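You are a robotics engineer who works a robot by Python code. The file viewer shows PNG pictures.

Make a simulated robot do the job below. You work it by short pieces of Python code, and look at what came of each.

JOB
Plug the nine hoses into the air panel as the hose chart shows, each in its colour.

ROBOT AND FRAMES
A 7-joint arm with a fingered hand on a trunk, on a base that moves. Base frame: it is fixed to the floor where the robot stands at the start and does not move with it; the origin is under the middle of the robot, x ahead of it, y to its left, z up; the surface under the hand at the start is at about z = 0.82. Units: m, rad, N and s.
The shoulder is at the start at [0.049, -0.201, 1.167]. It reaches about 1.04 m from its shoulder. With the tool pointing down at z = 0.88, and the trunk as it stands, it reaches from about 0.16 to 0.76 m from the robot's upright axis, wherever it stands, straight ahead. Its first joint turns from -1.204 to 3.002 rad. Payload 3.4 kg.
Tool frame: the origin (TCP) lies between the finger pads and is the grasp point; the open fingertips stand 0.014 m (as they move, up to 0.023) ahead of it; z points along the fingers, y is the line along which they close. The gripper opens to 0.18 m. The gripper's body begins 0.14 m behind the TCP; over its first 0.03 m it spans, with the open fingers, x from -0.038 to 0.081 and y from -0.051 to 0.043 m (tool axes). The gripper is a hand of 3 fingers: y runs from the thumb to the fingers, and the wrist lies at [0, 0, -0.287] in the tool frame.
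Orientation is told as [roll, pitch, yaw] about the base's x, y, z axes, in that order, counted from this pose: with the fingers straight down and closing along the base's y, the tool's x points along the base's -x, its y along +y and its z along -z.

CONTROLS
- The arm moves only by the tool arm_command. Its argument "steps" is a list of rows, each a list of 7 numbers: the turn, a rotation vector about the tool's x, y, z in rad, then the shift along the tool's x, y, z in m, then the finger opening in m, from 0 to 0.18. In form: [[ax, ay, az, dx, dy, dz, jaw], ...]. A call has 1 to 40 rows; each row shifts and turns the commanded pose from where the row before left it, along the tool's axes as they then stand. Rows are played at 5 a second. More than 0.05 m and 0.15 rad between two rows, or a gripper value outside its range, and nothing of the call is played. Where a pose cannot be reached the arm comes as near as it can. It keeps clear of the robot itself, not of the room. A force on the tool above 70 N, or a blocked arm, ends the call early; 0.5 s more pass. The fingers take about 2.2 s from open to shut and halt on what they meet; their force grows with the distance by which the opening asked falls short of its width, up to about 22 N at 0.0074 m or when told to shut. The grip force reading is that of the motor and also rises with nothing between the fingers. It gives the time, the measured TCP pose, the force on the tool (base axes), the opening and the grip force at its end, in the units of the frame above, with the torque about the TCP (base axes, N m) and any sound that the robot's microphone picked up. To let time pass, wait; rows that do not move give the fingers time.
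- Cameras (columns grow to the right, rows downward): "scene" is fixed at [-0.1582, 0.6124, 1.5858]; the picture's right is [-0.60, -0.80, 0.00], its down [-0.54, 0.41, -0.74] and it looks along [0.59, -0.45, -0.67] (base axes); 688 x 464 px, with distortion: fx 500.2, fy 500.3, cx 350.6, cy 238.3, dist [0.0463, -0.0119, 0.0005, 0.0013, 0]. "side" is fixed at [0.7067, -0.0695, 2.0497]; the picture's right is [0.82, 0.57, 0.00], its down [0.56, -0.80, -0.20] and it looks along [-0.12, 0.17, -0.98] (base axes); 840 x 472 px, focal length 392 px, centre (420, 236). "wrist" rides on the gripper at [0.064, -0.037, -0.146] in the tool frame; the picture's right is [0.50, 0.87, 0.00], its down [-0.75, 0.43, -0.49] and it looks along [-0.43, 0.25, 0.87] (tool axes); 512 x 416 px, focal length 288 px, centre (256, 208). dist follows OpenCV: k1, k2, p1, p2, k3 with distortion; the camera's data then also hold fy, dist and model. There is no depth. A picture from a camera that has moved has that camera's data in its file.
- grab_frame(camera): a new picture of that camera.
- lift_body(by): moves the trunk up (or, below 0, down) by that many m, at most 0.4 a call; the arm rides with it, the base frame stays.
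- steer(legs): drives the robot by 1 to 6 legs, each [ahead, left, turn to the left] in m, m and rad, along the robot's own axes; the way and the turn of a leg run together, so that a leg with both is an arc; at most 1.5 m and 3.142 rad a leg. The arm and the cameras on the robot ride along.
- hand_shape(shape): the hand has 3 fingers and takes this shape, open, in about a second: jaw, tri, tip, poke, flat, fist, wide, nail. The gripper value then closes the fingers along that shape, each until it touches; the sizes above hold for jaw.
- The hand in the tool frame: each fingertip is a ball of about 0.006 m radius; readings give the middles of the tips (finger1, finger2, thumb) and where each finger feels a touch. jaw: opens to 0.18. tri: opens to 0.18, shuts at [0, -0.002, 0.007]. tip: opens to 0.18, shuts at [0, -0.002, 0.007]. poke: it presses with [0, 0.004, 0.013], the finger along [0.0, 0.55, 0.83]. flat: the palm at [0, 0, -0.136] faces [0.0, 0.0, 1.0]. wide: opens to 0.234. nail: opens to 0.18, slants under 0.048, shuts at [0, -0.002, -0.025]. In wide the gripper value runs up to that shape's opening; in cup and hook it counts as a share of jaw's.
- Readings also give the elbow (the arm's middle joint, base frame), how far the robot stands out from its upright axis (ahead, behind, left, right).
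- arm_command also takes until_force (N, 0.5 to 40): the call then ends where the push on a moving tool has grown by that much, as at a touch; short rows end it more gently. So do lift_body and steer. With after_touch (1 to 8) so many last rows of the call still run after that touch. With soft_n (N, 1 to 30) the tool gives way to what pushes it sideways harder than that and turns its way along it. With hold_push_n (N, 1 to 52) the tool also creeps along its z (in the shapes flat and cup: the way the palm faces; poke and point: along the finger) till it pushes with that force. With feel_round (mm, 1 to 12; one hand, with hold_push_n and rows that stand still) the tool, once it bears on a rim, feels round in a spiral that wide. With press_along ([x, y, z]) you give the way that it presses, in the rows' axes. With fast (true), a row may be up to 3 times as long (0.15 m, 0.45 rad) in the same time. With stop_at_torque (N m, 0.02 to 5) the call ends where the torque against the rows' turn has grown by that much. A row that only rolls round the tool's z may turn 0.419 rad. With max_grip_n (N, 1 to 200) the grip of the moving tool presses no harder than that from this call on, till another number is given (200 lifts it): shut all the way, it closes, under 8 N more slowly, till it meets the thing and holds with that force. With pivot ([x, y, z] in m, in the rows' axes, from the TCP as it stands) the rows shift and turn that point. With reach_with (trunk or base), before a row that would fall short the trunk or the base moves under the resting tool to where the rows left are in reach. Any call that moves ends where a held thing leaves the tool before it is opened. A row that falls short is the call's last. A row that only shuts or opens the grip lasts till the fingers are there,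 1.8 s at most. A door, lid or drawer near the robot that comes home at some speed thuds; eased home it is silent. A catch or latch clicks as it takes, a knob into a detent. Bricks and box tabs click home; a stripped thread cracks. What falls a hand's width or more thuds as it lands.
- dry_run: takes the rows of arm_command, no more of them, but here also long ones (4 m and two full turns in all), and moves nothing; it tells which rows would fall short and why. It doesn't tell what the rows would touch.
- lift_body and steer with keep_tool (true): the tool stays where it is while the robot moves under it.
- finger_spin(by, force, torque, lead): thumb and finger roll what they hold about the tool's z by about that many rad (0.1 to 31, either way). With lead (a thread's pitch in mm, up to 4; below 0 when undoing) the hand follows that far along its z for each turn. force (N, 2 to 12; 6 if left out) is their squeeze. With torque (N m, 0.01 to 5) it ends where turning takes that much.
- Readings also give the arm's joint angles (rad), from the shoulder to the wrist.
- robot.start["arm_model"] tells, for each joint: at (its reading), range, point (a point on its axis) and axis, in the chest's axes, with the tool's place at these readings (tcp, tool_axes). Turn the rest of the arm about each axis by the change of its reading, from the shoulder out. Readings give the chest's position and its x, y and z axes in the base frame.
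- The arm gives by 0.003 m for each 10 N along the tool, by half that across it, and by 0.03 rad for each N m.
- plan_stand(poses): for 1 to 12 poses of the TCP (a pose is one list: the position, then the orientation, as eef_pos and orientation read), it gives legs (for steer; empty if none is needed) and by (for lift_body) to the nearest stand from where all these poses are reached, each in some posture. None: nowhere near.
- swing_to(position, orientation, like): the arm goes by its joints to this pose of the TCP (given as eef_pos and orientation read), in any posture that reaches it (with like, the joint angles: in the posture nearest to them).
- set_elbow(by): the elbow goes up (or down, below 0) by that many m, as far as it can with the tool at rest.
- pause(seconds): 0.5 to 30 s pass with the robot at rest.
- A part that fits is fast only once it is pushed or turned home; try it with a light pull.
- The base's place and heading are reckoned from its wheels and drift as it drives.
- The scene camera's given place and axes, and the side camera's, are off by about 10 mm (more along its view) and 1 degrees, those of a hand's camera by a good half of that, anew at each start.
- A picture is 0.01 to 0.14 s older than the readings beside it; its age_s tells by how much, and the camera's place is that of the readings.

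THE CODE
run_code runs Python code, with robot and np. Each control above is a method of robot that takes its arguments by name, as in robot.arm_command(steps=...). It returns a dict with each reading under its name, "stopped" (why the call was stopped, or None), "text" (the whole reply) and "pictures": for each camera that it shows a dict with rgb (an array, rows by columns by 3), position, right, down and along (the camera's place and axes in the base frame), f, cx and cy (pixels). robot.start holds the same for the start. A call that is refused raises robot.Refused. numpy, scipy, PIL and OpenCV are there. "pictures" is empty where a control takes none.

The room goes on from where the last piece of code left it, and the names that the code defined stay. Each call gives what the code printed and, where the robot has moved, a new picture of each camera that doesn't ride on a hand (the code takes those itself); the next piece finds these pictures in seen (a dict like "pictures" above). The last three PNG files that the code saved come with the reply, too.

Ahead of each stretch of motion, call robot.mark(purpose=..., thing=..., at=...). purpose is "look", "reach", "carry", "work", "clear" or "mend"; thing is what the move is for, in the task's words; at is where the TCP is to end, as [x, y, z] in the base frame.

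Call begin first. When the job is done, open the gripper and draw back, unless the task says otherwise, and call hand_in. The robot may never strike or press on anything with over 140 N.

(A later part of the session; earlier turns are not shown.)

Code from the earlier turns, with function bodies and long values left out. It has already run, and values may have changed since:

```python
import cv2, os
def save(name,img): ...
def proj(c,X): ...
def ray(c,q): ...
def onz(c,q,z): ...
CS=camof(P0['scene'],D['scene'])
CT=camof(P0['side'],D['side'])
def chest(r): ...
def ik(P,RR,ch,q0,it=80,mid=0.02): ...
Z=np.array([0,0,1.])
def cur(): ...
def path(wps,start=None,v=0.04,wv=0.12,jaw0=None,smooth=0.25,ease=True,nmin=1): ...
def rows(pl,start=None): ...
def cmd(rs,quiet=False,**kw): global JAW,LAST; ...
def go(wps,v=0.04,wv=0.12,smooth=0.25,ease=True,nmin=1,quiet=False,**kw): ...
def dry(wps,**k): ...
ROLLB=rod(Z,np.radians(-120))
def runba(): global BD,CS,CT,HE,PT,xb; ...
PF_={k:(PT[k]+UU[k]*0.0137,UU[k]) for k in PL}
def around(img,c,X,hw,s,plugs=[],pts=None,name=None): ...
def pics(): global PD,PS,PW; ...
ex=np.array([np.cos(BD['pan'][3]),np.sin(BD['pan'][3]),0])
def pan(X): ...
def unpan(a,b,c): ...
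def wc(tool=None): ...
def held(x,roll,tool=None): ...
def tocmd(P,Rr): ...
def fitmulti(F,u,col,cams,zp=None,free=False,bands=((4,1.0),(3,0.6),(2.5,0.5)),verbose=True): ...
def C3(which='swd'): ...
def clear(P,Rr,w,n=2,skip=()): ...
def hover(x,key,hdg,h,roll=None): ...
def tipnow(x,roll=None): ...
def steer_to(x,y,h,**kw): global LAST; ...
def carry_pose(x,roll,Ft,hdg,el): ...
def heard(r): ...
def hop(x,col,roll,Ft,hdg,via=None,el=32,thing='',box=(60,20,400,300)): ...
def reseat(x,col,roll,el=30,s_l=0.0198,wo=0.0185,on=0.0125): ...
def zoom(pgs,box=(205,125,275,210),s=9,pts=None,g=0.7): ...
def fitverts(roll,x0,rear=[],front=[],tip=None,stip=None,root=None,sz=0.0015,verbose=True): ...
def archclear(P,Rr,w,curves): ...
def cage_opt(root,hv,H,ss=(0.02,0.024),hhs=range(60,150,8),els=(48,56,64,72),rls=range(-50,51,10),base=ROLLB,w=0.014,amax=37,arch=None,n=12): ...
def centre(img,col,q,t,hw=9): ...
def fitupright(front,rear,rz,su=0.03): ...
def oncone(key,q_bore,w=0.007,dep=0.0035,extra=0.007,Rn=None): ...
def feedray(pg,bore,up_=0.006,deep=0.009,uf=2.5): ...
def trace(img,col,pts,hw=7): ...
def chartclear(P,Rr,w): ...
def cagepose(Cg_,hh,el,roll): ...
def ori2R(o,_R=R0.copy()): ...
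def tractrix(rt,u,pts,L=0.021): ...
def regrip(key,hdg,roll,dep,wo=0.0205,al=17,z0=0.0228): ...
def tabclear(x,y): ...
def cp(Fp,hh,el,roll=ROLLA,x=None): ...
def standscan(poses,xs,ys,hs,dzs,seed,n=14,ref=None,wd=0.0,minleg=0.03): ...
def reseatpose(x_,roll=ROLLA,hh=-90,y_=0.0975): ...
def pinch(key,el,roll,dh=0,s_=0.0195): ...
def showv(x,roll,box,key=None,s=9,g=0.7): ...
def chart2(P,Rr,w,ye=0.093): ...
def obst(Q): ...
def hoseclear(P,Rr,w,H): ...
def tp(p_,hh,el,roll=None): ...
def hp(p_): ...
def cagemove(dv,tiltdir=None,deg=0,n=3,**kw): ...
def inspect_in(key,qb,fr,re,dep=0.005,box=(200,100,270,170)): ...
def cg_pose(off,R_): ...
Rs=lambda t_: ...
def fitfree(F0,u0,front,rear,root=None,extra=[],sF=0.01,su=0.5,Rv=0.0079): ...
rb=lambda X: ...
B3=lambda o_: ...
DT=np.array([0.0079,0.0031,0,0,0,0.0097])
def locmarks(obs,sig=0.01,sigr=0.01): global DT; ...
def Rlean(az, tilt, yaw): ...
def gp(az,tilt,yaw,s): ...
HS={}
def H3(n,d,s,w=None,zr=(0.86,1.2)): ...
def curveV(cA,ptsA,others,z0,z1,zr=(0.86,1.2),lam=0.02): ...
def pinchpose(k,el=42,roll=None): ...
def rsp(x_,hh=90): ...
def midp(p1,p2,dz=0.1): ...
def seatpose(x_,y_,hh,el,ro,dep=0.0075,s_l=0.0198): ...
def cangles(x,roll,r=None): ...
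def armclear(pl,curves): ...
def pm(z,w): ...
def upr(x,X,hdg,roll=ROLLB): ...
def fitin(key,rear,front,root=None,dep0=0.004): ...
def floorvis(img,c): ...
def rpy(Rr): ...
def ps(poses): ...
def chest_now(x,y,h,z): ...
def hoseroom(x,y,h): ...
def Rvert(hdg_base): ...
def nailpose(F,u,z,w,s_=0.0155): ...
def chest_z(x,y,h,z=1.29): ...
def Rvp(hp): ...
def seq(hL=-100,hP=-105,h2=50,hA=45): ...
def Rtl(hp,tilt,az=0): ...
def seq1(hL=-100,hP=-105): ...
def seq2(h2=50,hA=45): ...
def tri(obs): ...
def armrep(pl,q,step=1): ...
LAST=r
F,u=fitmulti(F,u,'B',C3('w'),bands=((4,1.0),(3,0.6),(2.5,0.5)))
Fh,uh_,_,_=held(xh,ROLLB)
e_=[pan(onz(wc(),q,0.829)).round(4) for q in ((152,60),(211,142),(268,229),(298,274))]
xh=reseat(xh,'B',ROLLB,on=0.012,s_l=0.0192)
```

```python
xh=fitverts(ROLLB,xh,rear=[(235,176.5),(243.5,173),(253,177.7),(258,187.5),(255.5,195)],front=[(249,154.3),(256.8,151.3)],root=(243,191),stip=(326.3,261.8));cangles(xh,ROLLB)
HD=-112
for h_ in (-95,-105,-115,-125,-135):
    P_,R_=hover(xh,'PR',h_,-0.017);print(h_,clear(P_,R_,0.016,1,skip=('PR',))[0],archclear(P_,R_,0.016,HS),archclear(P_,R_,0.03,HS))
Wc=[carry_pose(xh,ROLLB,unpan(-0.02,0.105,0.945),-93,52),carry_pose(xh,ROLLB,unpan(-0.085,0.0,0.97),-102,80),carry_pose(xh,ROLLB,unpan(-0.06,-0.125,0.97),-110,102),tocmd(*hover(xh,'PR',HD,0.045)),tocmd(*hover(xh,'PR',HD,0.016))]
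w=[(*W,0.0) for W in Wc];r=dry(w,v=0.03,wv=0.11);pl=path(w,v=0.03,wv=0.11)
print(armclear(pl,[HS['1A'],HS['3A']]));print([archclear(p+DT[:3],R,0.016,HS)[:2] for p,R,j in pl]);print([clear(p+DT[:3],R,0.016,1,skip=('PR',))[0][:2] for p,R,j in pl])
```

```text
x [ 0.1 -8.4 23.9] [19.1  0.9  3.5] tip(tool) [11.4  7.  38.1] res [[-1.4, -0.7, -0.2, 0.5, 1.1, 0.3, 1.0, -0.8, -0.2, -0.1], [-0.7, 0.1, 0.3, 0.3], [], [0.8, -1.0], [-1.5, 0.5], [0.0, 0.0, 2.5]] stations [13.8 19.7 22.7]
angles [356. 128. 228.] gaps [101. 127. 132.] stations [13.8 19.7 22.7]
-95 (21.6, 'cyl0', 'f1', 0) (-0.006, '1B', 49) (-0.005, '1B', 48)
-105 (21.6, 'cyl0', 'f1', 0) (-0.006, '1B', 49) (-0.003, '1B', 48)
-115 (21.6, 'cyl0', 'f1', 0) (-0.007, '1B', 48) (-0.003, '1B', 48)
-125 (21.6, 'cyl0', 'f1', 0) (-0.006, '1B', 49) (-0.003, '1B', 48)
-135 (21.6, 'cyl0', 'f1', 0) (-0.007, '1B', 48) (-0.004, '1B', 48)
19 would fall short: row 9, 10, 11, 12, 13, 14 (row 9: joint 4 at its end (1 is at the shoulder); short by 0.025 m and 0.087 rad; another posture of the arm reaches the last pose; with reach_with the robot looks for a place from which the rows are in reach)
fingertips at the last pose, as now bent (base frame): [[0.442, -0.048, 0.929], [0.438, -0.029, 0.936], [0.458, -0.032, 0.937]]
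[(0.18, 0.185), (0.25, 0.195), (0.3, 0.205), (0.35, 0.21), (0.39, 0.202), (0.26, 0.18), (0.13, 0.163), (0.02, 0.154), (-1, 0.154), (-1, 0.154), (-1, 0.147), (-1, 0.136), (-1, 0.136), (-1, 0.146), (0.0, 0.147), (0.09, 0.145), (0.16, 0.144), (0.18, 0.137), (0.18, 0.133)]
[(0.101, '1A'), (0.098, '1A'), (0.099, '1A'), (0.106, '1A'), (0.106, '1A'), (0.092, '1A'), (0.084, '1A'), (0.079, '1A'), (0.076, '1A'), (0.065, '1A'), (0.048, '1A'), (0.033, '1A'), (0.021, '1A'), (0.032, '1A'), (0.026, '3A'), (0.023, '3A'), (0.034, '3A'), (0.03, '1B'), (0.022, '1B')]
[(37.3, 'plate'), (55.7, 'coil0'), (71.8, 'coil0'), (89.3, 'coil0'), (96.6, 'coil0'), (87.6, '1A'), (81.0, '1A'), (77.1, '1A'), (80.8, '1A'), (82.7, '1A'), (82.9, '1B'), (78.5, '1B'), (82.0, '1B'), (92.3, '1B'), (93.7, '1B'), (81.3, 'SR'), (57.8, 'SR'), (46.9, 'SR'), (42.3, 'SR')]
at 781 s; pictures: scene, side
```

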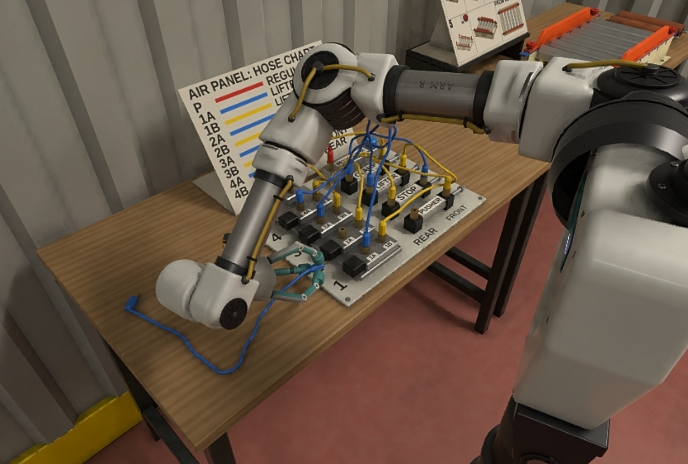

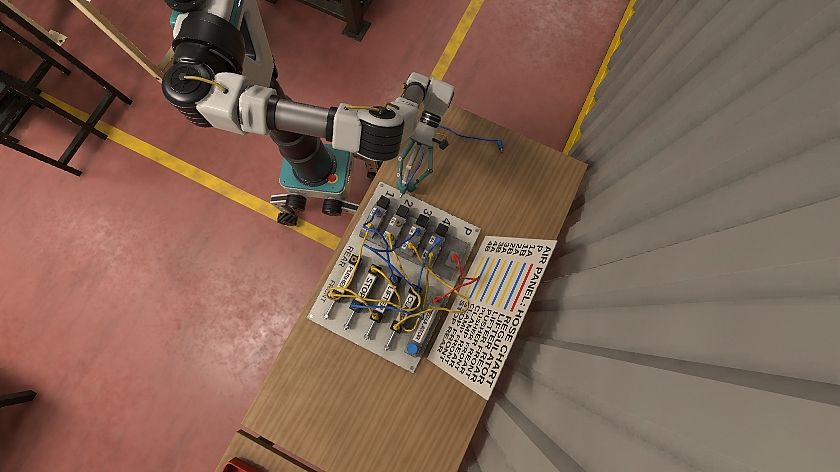

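```python
bx,by,bh=LAST['robot x, y, heading'];dB=-ex*0.085
W1=carry_pose(xh,ROLLB,unpan(0.005,0.11,0.955),-95,62)
w1=[(*W1,0.0)];r=dry(w1,v=0.028,wv=0.11)
ch=chest(LAST);q=np.array(LAST['joint angles'])
for p_,R_,j in path(w1,v=0.028,wv=0.11): q,e,m,el=ik(p_,R_,ch,q,it=30)
ch=(ch[0]+dB,ch[1])
Wc=[carry_pose(xh,ROLLB,unpan(-0.085,0.0,0.965),-102,82),carry_pose(xh,ROLLB,unpan(-0.07,-0.13,0.965),-110,102),tocmd(*hover(xh,'PR',HD,0.045)),tocmd(*hover(xh,'PR',HD,0.016)),tocmd(*hover(xh,'PR',HD,-0.02))]
q=armrep(path([(*W,0.0) for W in Wc],start=(W1[0]+dB,W1[1]),v=0.03),q,2)
q=armrep([(*P_,0) for P_ in seq2()],np.array([1.7,0.5,-1.8,1.9,1.8,-1.3,1.2]))
```

```text
8 every row is in reach
fingertips at the last pose, as now bent (base frame): [[0.41, 0.234, 0.972], [0.401, 0.25, 0.965], [0.421, 0.253, 0.964]]
[-0.08  0.11  0.97] el [-0.1  -0.09  1.39] wr [-0.07  0.24  1.23] [ 1.91  0.58 -2.11  2.13  1.76 -1.56 -1.8 ] 0.38 0.211
[-0.08  0.06  0.98] el [-0.13 -0.2   1.37] wr [-0.07  0.15  1.25] [ 1.91  0.87 -2.06  2.29  1.65 -1.55 -1.83] 0.22 0.184
[-0.08  0.01  0.99] el [-0.2  -0.3   1.34] wr [-0.08  0.04  1.27] [ 1.91  1.2  -2.01  2.4   1.57 -1.53 -1.95] 0.11 0.166
[-0.08 -0.05  0.99] el [-0.28 -0.36  1.3 ] wr [-0.08 -0.05  1.28] [ 1.9   1.48 -1.97  2.43  1.52 -1.49 -2.13] 0.08 0.139
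[-0.07 -0.11  0.99] el [-0.36 -0.39  1.28] wr [-0.09 -0.15  1.27] [ 1.9   1.73 -1.93  2.39  1.54 -1.43 -2.34] 0.12 0.143
[-0.04 -0.14  0.98] el [-0.39 -0.4   1.27] wr [-0.07 -0.21  1.26] [ 1.91  1.8  -1.95  2.26  1.58 -1.33 -2.51] 0.26 0.148
[-0.   -0.16  0.96] el [-0.38 -0.39  1.27] wr [-0.04 -0.25  1.23] [ 1.86  1.76 -1.97  2.11  1.62 -1.19 -2.63] 0.37 0.141
[-0.   -0.16  0.91] el [-0.37 -0.39  1.28] wr [-0.04 -0.25  1.18] [ 1.71  1.73 -1.97  2.08  1.58 -1.04 -2.64] 0.36 0.123
[-0.   -0.16  0.9 ] el [-0.37 -0.39  1.28] wr [-0.04 -0.25  1.18] [ 1.68  1.72 -1.97  2.07  1.57 -1.02 -2.64] 0.36 0.121
[0.05 0.15 1.05] el [-0.17 -0.26  1.34] wr [0.02 0.06 1.32] [ 1.82  1.08 -1.8   2.1   1.62 -1.15  1.16] 0.42 0.161
[0.15 0.25 0.84] el [-0.15 -0.21  1.16] wr [0.02 0.09 1.03] [ 1.08  0.88 -1.71  1.71  0.39 -0.44  2.03] 0.8 0.028
[0.07 0.   0.98] el [-0.09 -0.12  1.36] wr [0.17 0.1  1.23] [ 1.83  0.64 -2.13  1.4   1.94 -1.72  1.23] 0.29 0.126
[0.07 0.   0.91] el [-0.09 -0.11  1.31] wr [0.17 0.1  1.16] [ 1.67  0.63 -2.09  1.34  1.85 -1.64  1.22] 0.36 0.078
at 781 s; pictures: scene, side
```

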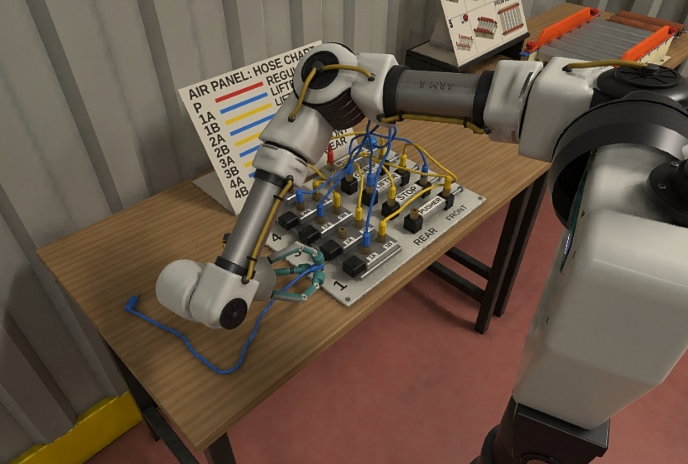

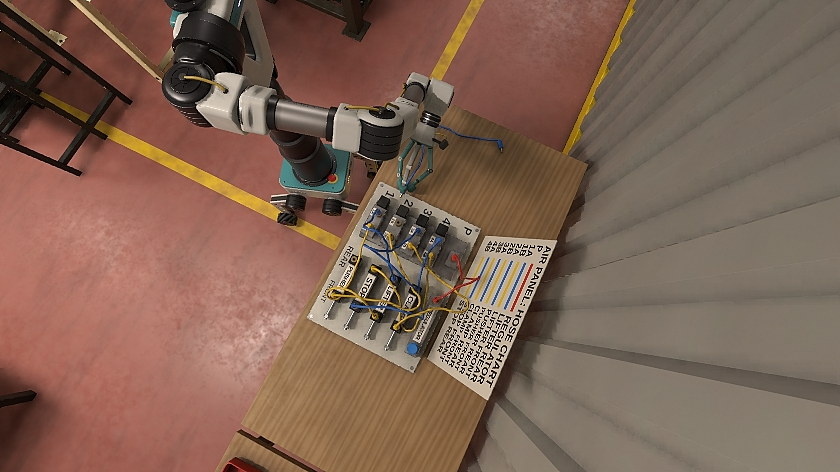

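```python
robot.mark(purpose='carry',thing='blue plug to socket PUSHER REAR',at=[float(v) for v in Wc[3][0]])
W1=carry_pose(xh,ROLLB,unpan(0.01,0.11,0.955),-95,62)
r=go([(*W1,0.0)],v=0.028,wv=0.11,quiet=True);print(r['gripper_width'],r['grasp_force'],r['fingertips']);assert r['gripper_width']>0.012
dB=-ex*0.095;r=steer_to(bx+dB[0],by+dB[1],bh)
w=[(*W,0.0) for W in Wc[:2]]+[(*tocmd(*hover(xh,'PR',HD,0.05)),0.0),(*tocmd(*hover(xh,'PR',HD,0.022)),0.0)]
r=dry(w,v=0.028,wv=0.11);assert 'every row' in r['text']
r=go(w,v=0.028,wv=0.11,quiet=True);print(r['gripper_width'],r['grasp_force'],r['contact_force'],r['fingertips'],r['joint angles'],r['stopped'])
pics();showv(xh,ROLLB,(205,95,305,215),key='PR',s=7)
save('b.png',np.hstack([around(PS['rgb'],CS,unpan(0.05,0.1,0.86),150,3),around(PD['rgb'],CT,unpan(0.05,0.1,0.86),150,3)]))
save('c.png',cv2.resize(PW['rgb'],None,fx=2,fy=2,interpolation=cv2.INTER_CUBIC))
```

```text
0.0156 6.3 [[0.0119, 0.0069, 0.006], [-0.0077, 0.0062, 0.0073], [-0.0013, -0.0129, 0.0056]]
t 785.1 p [0.3208, 0.2387, 0.9713] o [0.26, 0.419, 2.201] F [0.8, 0.5, 0.1] T [-0.04, 0.01, 0.01] w 0.0176 g 6.8 stop None
  q [1.801, 0.559, -1.986, 2.082, 1.74, -1.689, -1.78] tips [[0.0108, 0.0067, 0.0055], [-0.0085, 0.006, 0.0057], [-0.0013, -0.0129, 0.0056]]
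  > touch: [[0.0079, 0.0035, 0.0069], [-0.0047, 0.003, 0.006], [-0.0003, -0.0083, 0.0043]]
base [-0.1545, 0.2096, 0.467]
16 every row is in reach
fingertips at the last pose, as now bent (base frame): [[0.443, -0.047, 0.937], [0.439, -0.03, 0.943], [0.459, -0.032, 0.944]]
0.0156 5.6 [-0.9, 1.0, -0.3] [[0.0106, 0.0061, 0.0061], [-0.0078, 0.0054, 0.0068], [-0.0013, -0.0129, 0.0056]] [1.955, 1.751, -2.061, 2.096, 1.595, -1.194, -2.618] None
at 791 s; pictures: scene, side, a.png, b.png, c.png
```

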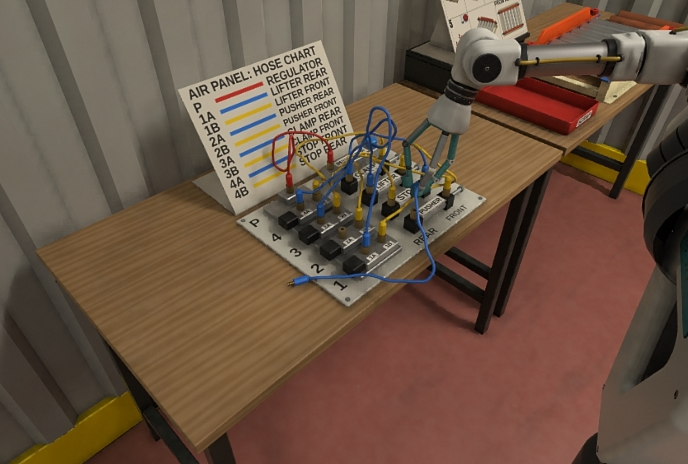

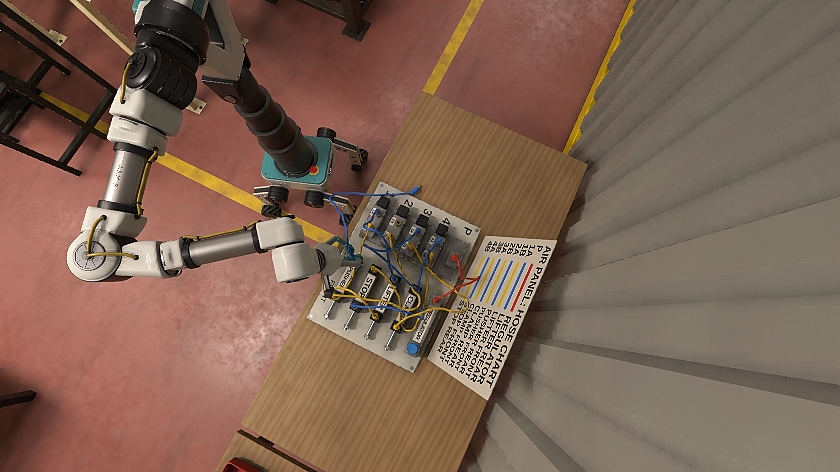

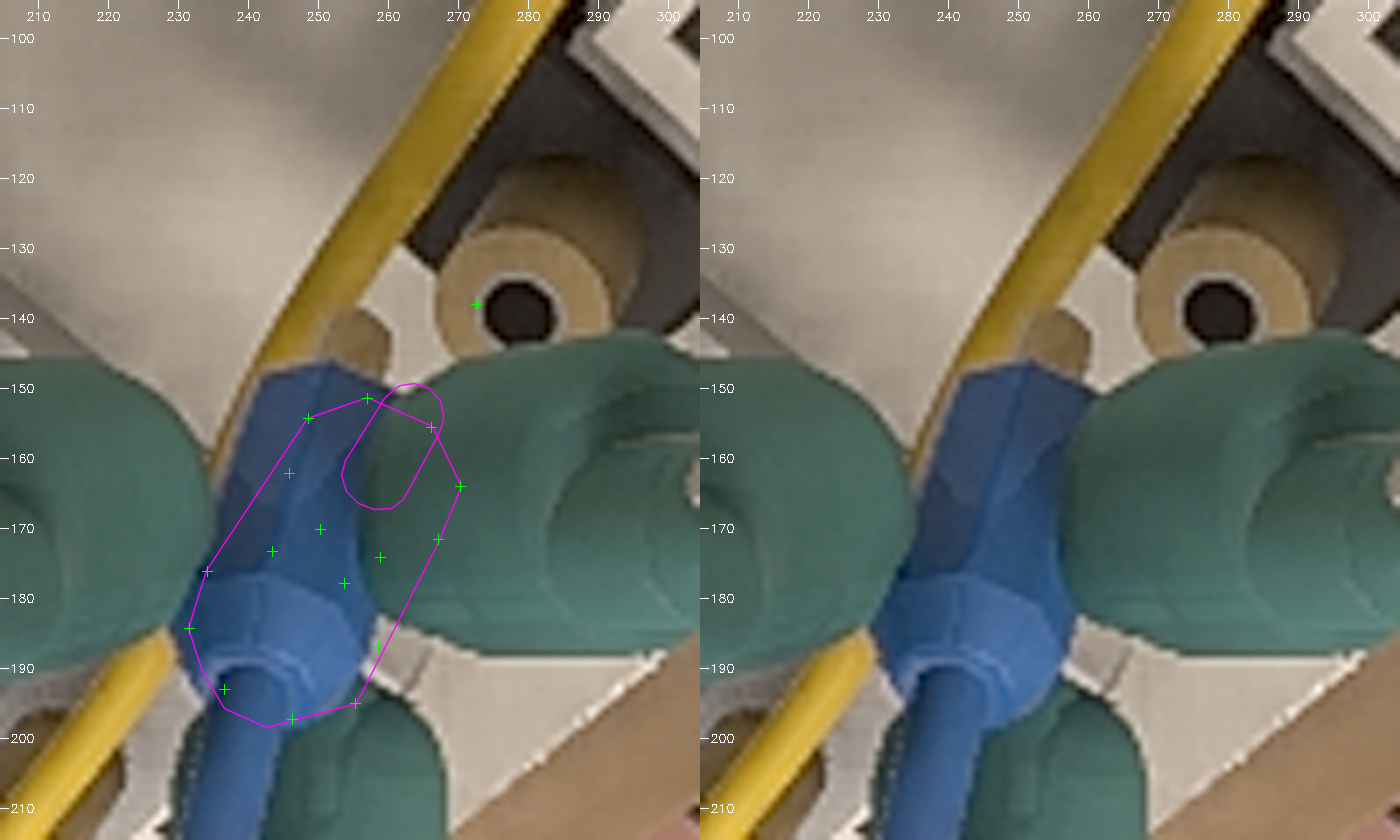

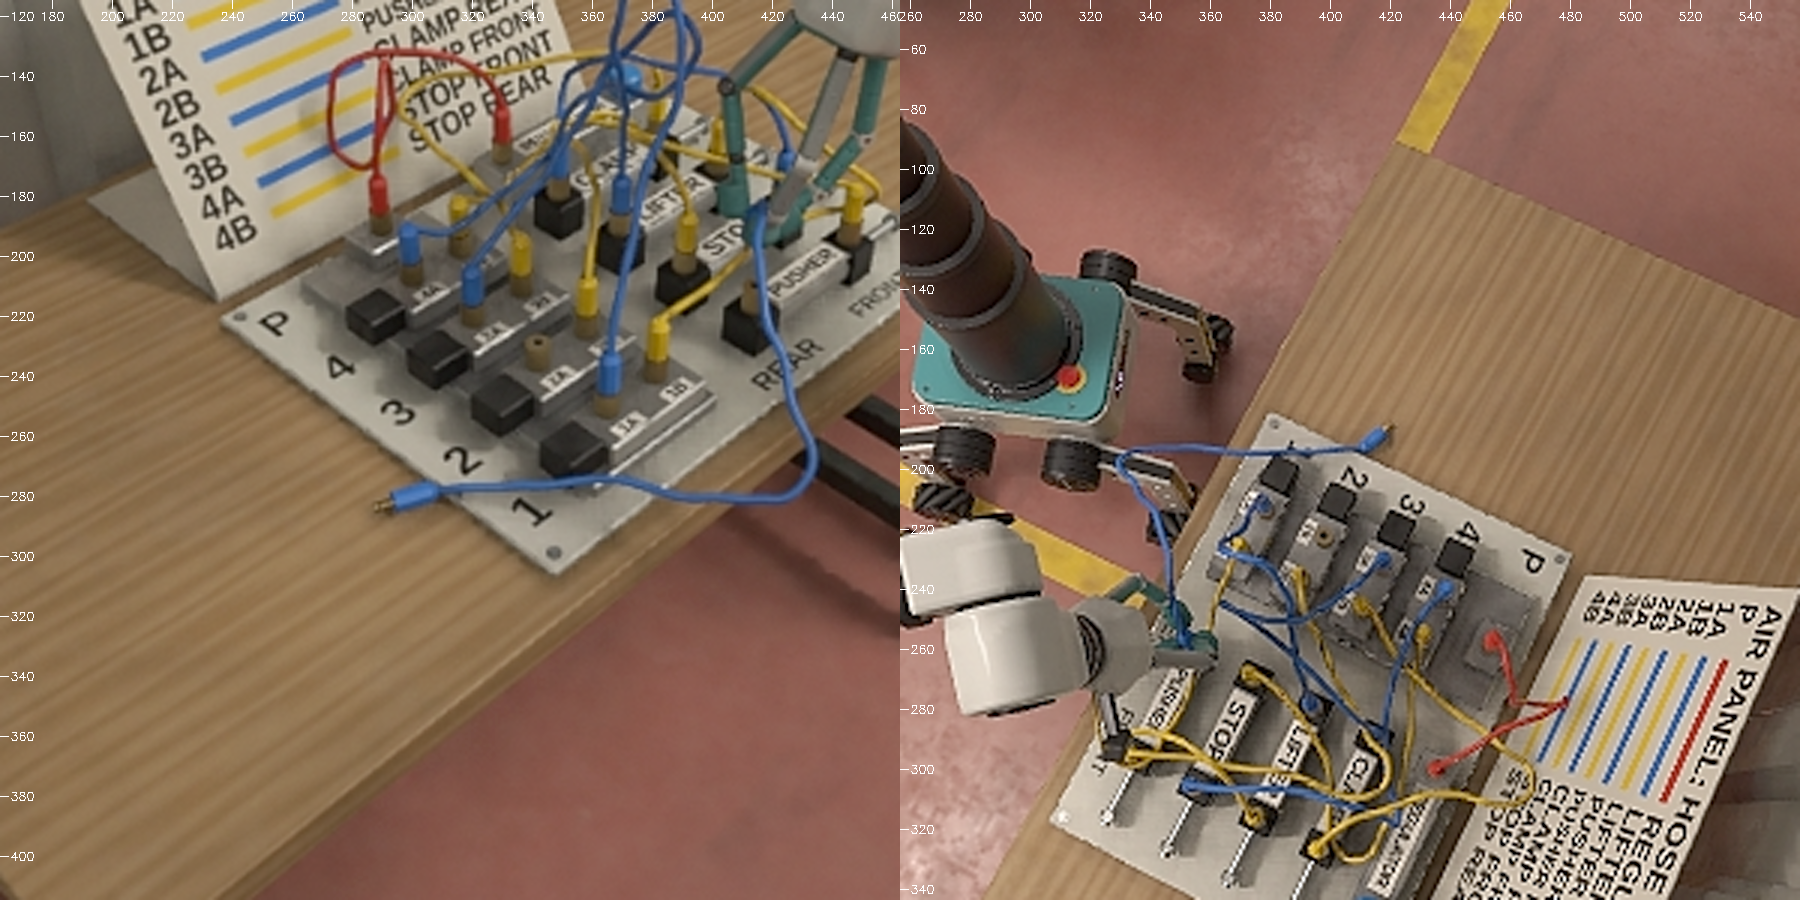

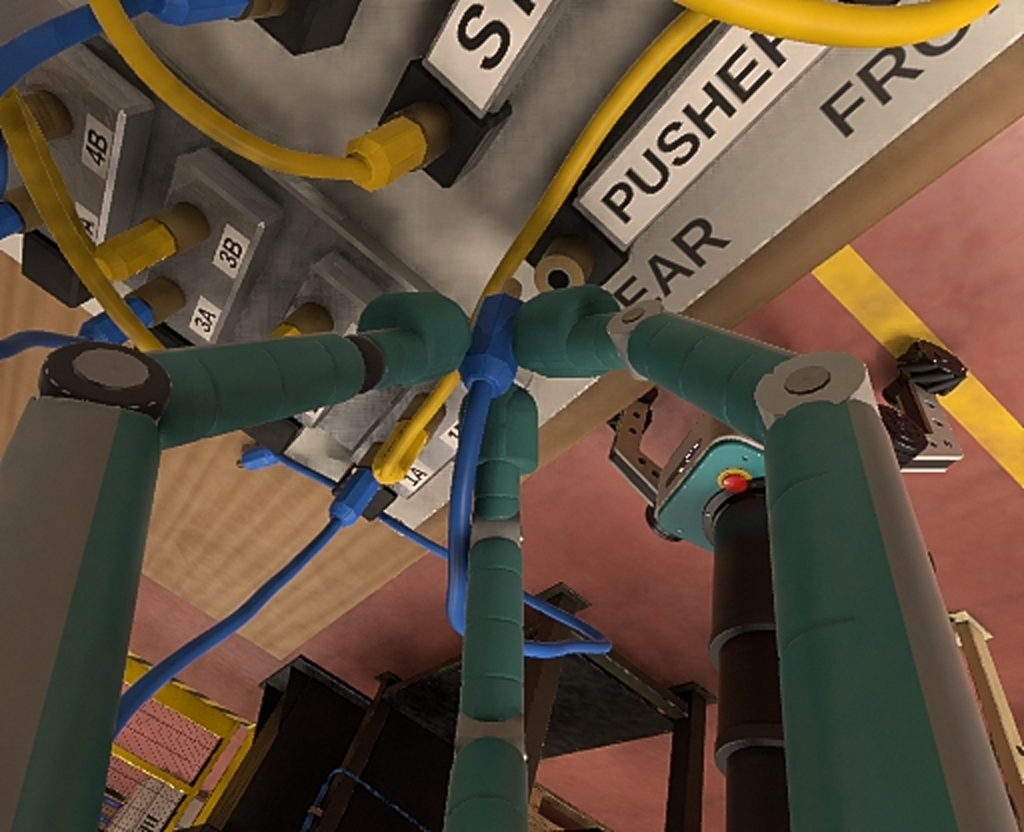

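```python
locmarks({'PR':(278.7,139.2)})
x0=xh.copy();x0[4]=np.radians(-12)
xh=fitverts(ROLLB,x0,rear=[(233.3,178.3),(242,176.3),(252.3,179.5),(257,189)],front=[(242.3,148),(251.3,146),(260.7,151)],tip=(255.7,143.7),root=(242.7,194));cangles(xh,ROLLB)
showv(xh,ROLLB,(215,120,295,210),key='PR',s=9)
ch=chest(LAST);q=np.array(LAST['joint angles'])
for h_ in (-100,-106,-112):
    P_,R_=hover(xh,'PR',h_,-0.017);print(h_,clear(P_,R_,0.016,1,skip=('PR',))[0],archclear(P_,R_,0.016,{k:v for k,v in HS.items() if k!='1B'}),ik(P_,R_,ch,q)[0].round(2))
```

```text
DT [ 5.1  6.7  0.   0.  -0.   7. ] [[-0.0, -0.0]]
x [-5.4 -7.2 23.7] [ 19.7 -12.   10.3] tip(tool) [14.8 -1.3 37.5] res [[-1.5, -0.3, 0.5, -0.1, 0.6, 1.8, -0.0, -1.3], [0.1, 0.6, 0.2, 0.4, 0.1, -1.1], [-0.3, 0.0], [], [-1.9, 0.1], [-0.4, -0.5, 1.1]] stations [15.7 22.2 20.5]
angles [ 12. 117. 231.] gaps [106. 113. 141.] stations [15.7 22.2 20.5]
-100 (15.4, 'SR', 'th', 8) (0.018, '4B', 59) [ 1.6   1.51 -1.83  1.74  1.94 -1.27 -3.  ]
-106 (15.5, 'SR', 'th', 8) (0.02, '4B', 59) [ 1.68  1.54 -1.92  1.78  1.92 -1.22 -2.9 ]
-112 (16.4, 'SR', 'th', 8) (0.022, '4B', 59) [ 1.73  1.57 -1.97  1.82  1.9  -1.18 -2.79]
at 791 s; pictures: a.png
```

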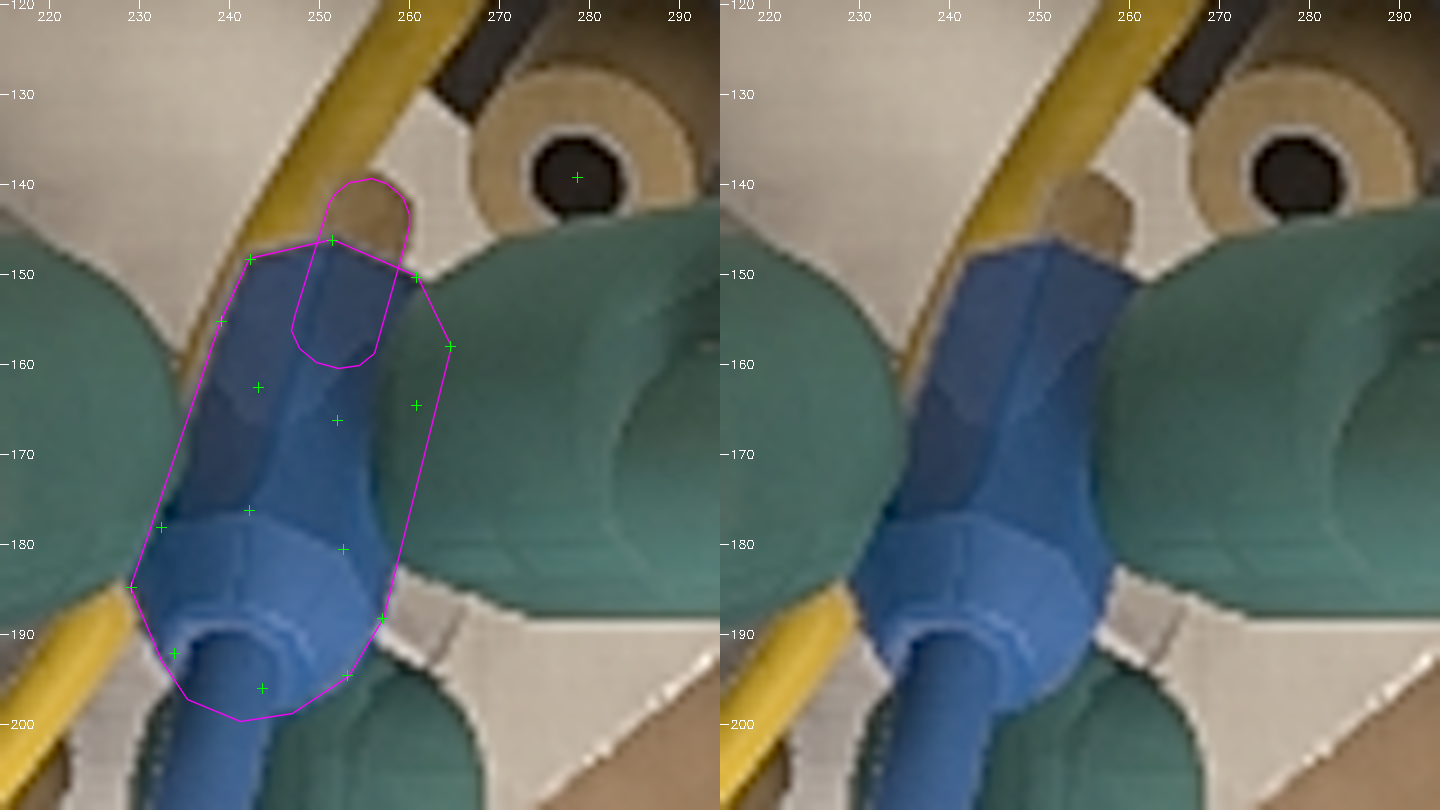

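```python
HD=-113;print(((tipnow(xh)-PT['PR'])*1000).round(1))
w=[(*tocmd(*hover(xh,'PR',HD,0.021)),0.0),(*tocmd(*hover(xh,'PR',HD,0.006)),0.0)]
r=dry(w,v=0.007,wv=0.07);assert 'every row' in r['text']
r=go(w,v=0.007,wv=0.07,quiet=True);print(r['contact_force'],r['fingertips'],r['joint angles'],((tipnow(xh)-PT['PR'])*1000).round(1))
pics();showv(xh,ROLLB,(215,115,295,210),key='PR',s=9)
pg=held(xh,ROLLB);save('b.png',np.hstack([around(PS['rgb'],CS,PT['PR']+Z*0.01,16,22,[pg],[PT['PR']]),around(PS['rgb'],CS,PT['PR']+Z*0.01,16,22)]))
```

```text
[12.2  1.6 22.6]
8 every row is in reach
fingertips at the last pose, as now bent (base frame): [[0.438, -0.05, 0.922], [0.435, -0.034, 0.928], [0.456, -0.036, 0.926]]
[0.2, 1.0, -0.3] [[0.01, 0.0058, 0.0058], [-0.0063, 0.0065, 0.0067], [0.0008, -0.0136, 0.0055]] [1.929, 1.632, -2.075, 1.873, 1.866, -1.262, -2.733] [ 0.6 -1.9  5.4]
at 799 s; pictures: scene, side, a.png, b.png
```

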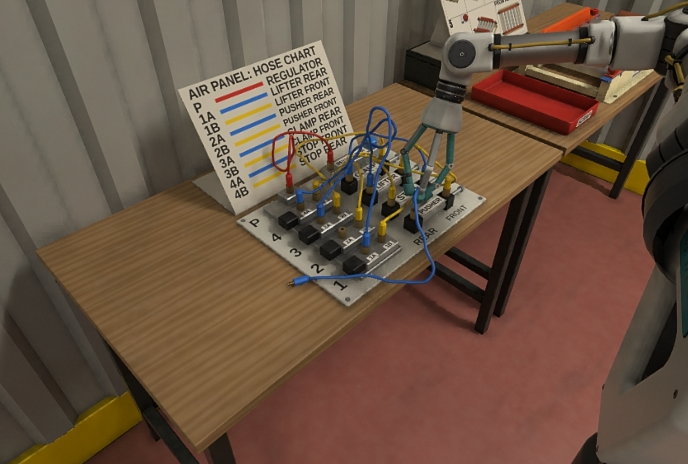

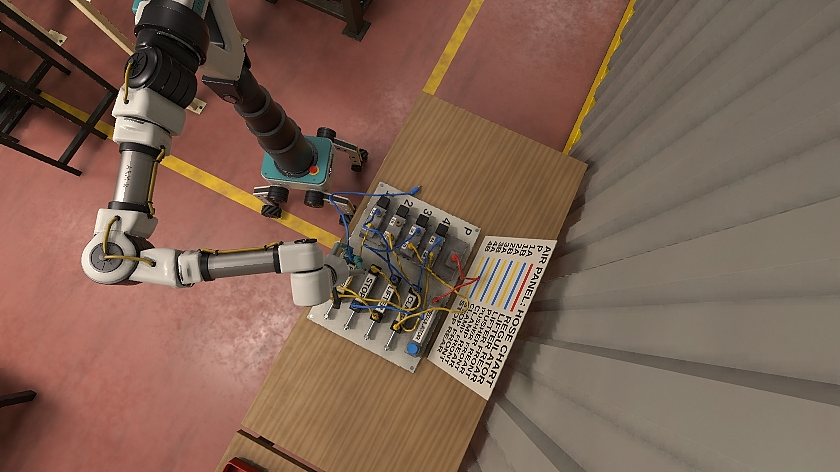

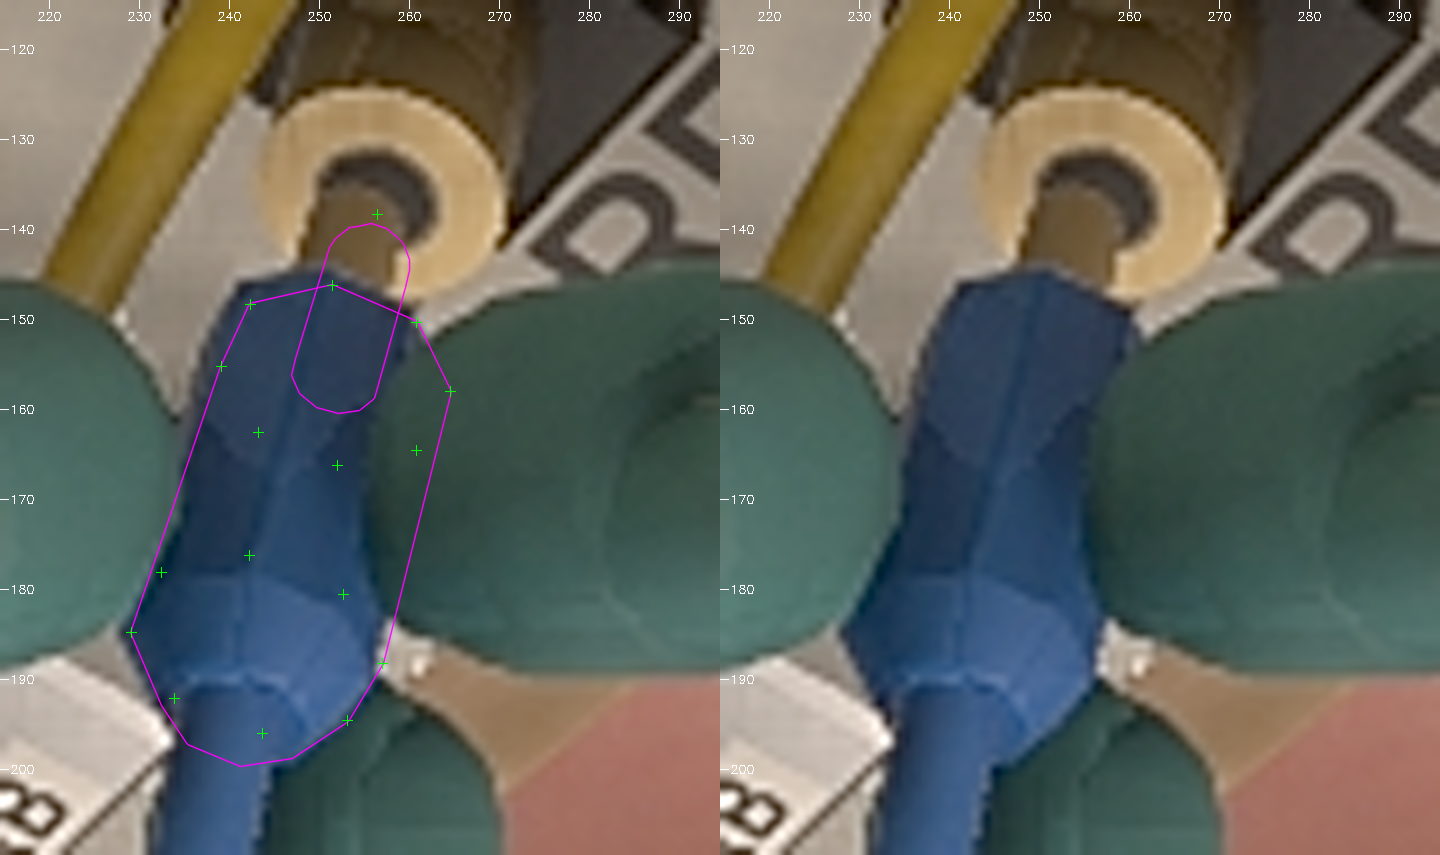

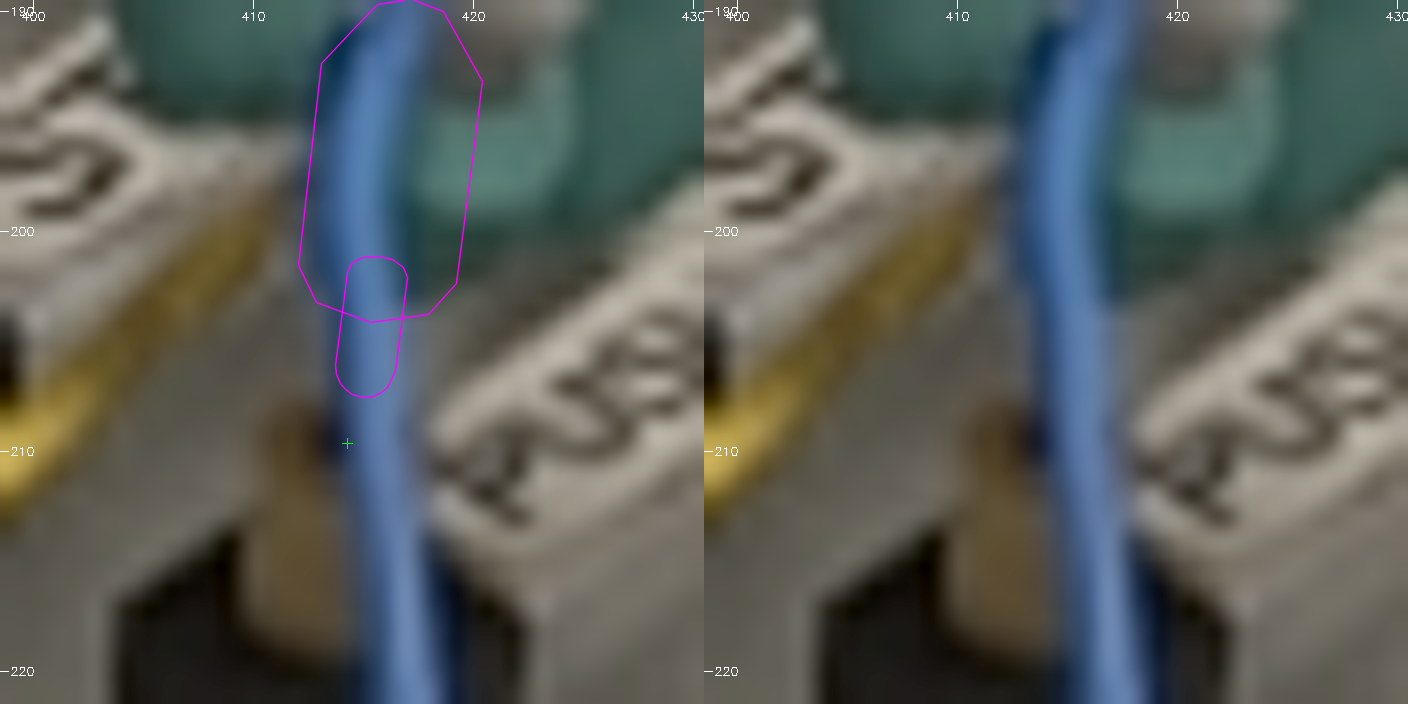

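```python
locmarks({'PR':(256.5,137.2)})
xh=fitverts(ROLLB,xh,rear=[(232,180),(242,178.3),(252.3,181.5),(256.8,190)],front=[(241.2,146),(250,144.3),(259.3,148.8)],tip=(253.8,140.8),root=(242.3,195));cangles(xh,ROLLB)
T_=tipnow(xh);d_=ray(wc(),proj(wc(),T_));e=T_+d_*0.001-PT['PR'];print('tip',((T_-PT['PR'])*1000).round(1),'biased',(e*1000).round(1),'u',held(xh,ROLLB)[1].round(3))
a0,A0=cur();c=np.r_[-e[:2],0];h0=e[2]
robot.mark(purpose='work',thing='push the plug into socket PUSHER REAR',at=[float(v) for v in a0+c-Z*(h0+0.017)])
pl=[(a0+c-Z*d,A0,0.0) for d in (0.0005,h0-0.002,h0,h0+0.002,h0+0.0045,h0+0.007,h0+0.0095)]
r=cmd(rows(pl),until_force=6,quiet=True);print('tip',((tipnow(xh)-PT['PR'])*1000).round(1),r['contact_force'],r['stopped'],r['fingertips'],heard(r))
pics();showv(xh,ROLLB,(215,115,295,210),key='PR',s=9)
```

```text
DT [4.4 7.4 0.  0.  0.  7. ] [[-0.0, 0.0]]
x [-7.3 -7.4 22.5] [ 21.4 -16.8  12.2] tip(tool) [16.7 -3.8 35.9] res [[0.0, -0.7, 0.0, -0.5, 0.2, 1.0, -0.2, -1.6], [-0.6, 1.1, 0.2, 0.7, 0.4, -0.2], [-0.2, -0.9], [], [-1.6, 0.6], [-0.9, -0.7, 1.1]] stations [15.6 22.1 18.5]
angles [ 16. 107. 239.] gaps [ 91. 132. 137.] stations [15.6 22.1 18.5]
tip [ 3.  -2.9  6.1] biased [ 2.7 -2.4  5.3] u [ 0.076 -0.053 -0.996]
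tip [ 0.7  0.4 -6.9] [-0.1, 1.4, 4.7] None [[0.0088, 0.0071, 0.0051], [-0.007, 0.0073, 0.0063], [-0.0004, -0.013, 0.0054]] []
at 802 s; pictures: scene, side, a.png
```

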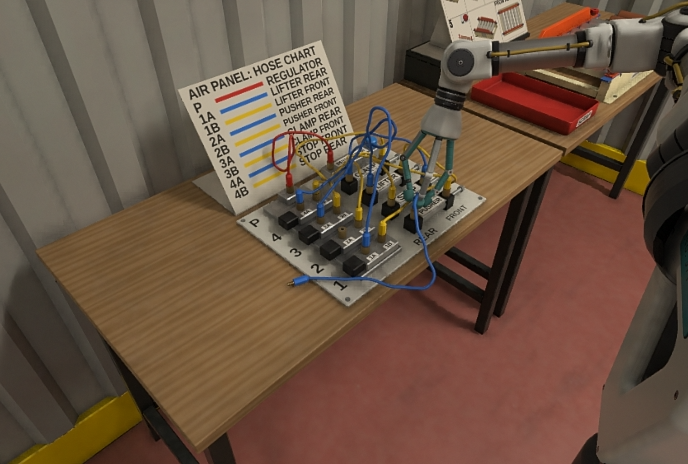

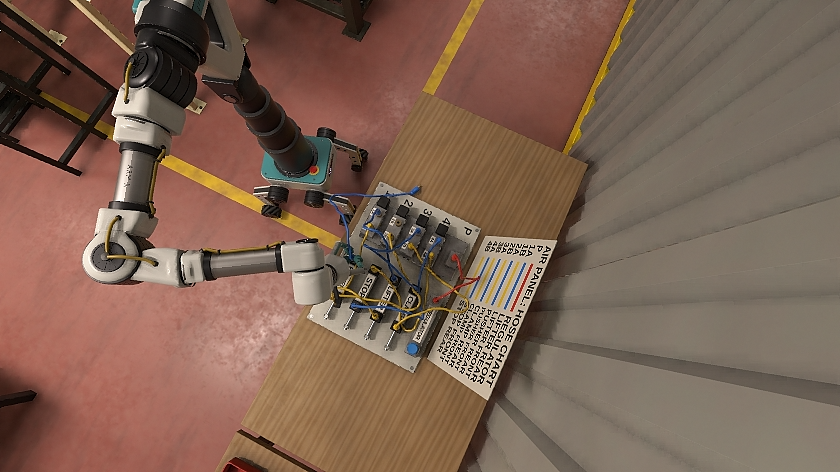

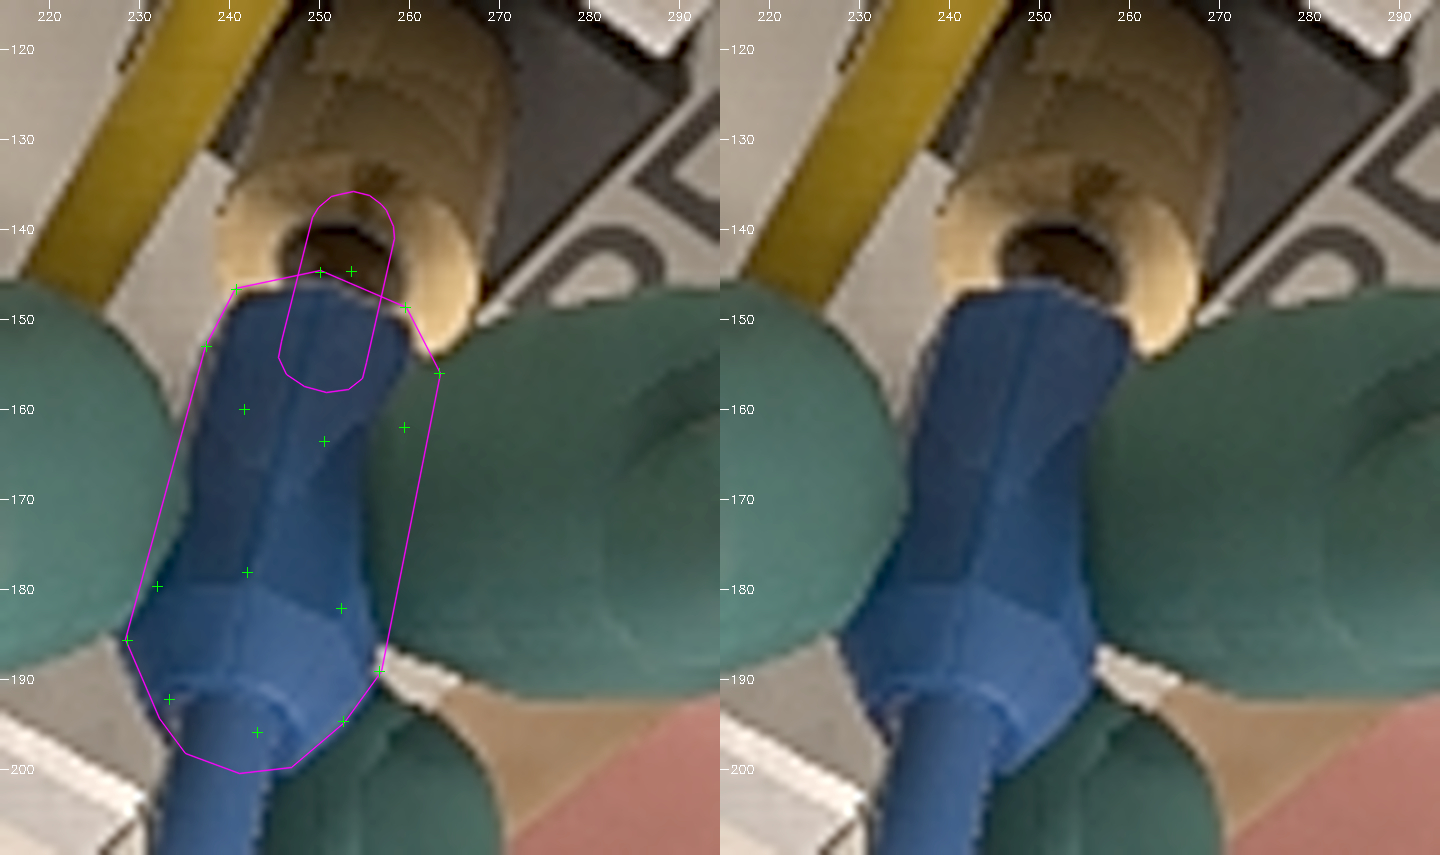

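```python
locmarks({'PR':(252.7,144.9)})
pg=fitin('PR',[(231.5,181),(242,179.5),(252.3,182.7),(256.5,191)],[(241,147),(249.7,145.4),(259,149.8)],(242.3,196),0.006)
uu=pg[1];c=np.r_[uu[:2],0]*0.028*0.8;print(c*1000);assert np.linalg.norm(c)<0.004
a0,A0=cur()
pl=[(a0+c*min(1,(i+1)/2)-Z*0.004*(i+1),A0,0.0) for i in range(6)]
r=cmd(rows(pl),until_force=26,max_grip_n=17,quiet=True);print('push',(1000*(cur()[0]-a0)).round(1),r['contact_force'],bool(r['stopped']),heard(r),r['fingertips'],r['grasp_force'])
pics();zoom([],box=(215,115,295,220),s=8,pts=[PT['PR']])
```

```text
DT [ 4.2  6.8 -0.  -0.   0.   7. ] [[0.0, -0.0]]
depth 6.2 u [ 0.084 -0.061 -0.995] res [[-0.6, 0.8], [0.6, 0.3], [1.0, -0.6], [0.6, -0.3], [-0.4, -0.3], [-0.1, 1.3], [0.1, -1.5], [-1.8, 0.8], [0.1]]
  s [16.1 22.2 18.4] d [ 0.4 11.3 -6.6] lat [ 10.8   1.  -10.1]
[0.0108 0.0113 0.0121]
[ 1.8735 -1.3576  0.    ]
push [  1.   -2.8 -13.2] [-0.7, -3.2, 23.6] False ['heard: snap'] [[0.0047, 0.0082, 0.0042], [-0.007, 0.0073, 0.0063], [0.0001, -0.0115, 0.0042]] 17.3
at 803 s; pictures: scene, side, a.png
```

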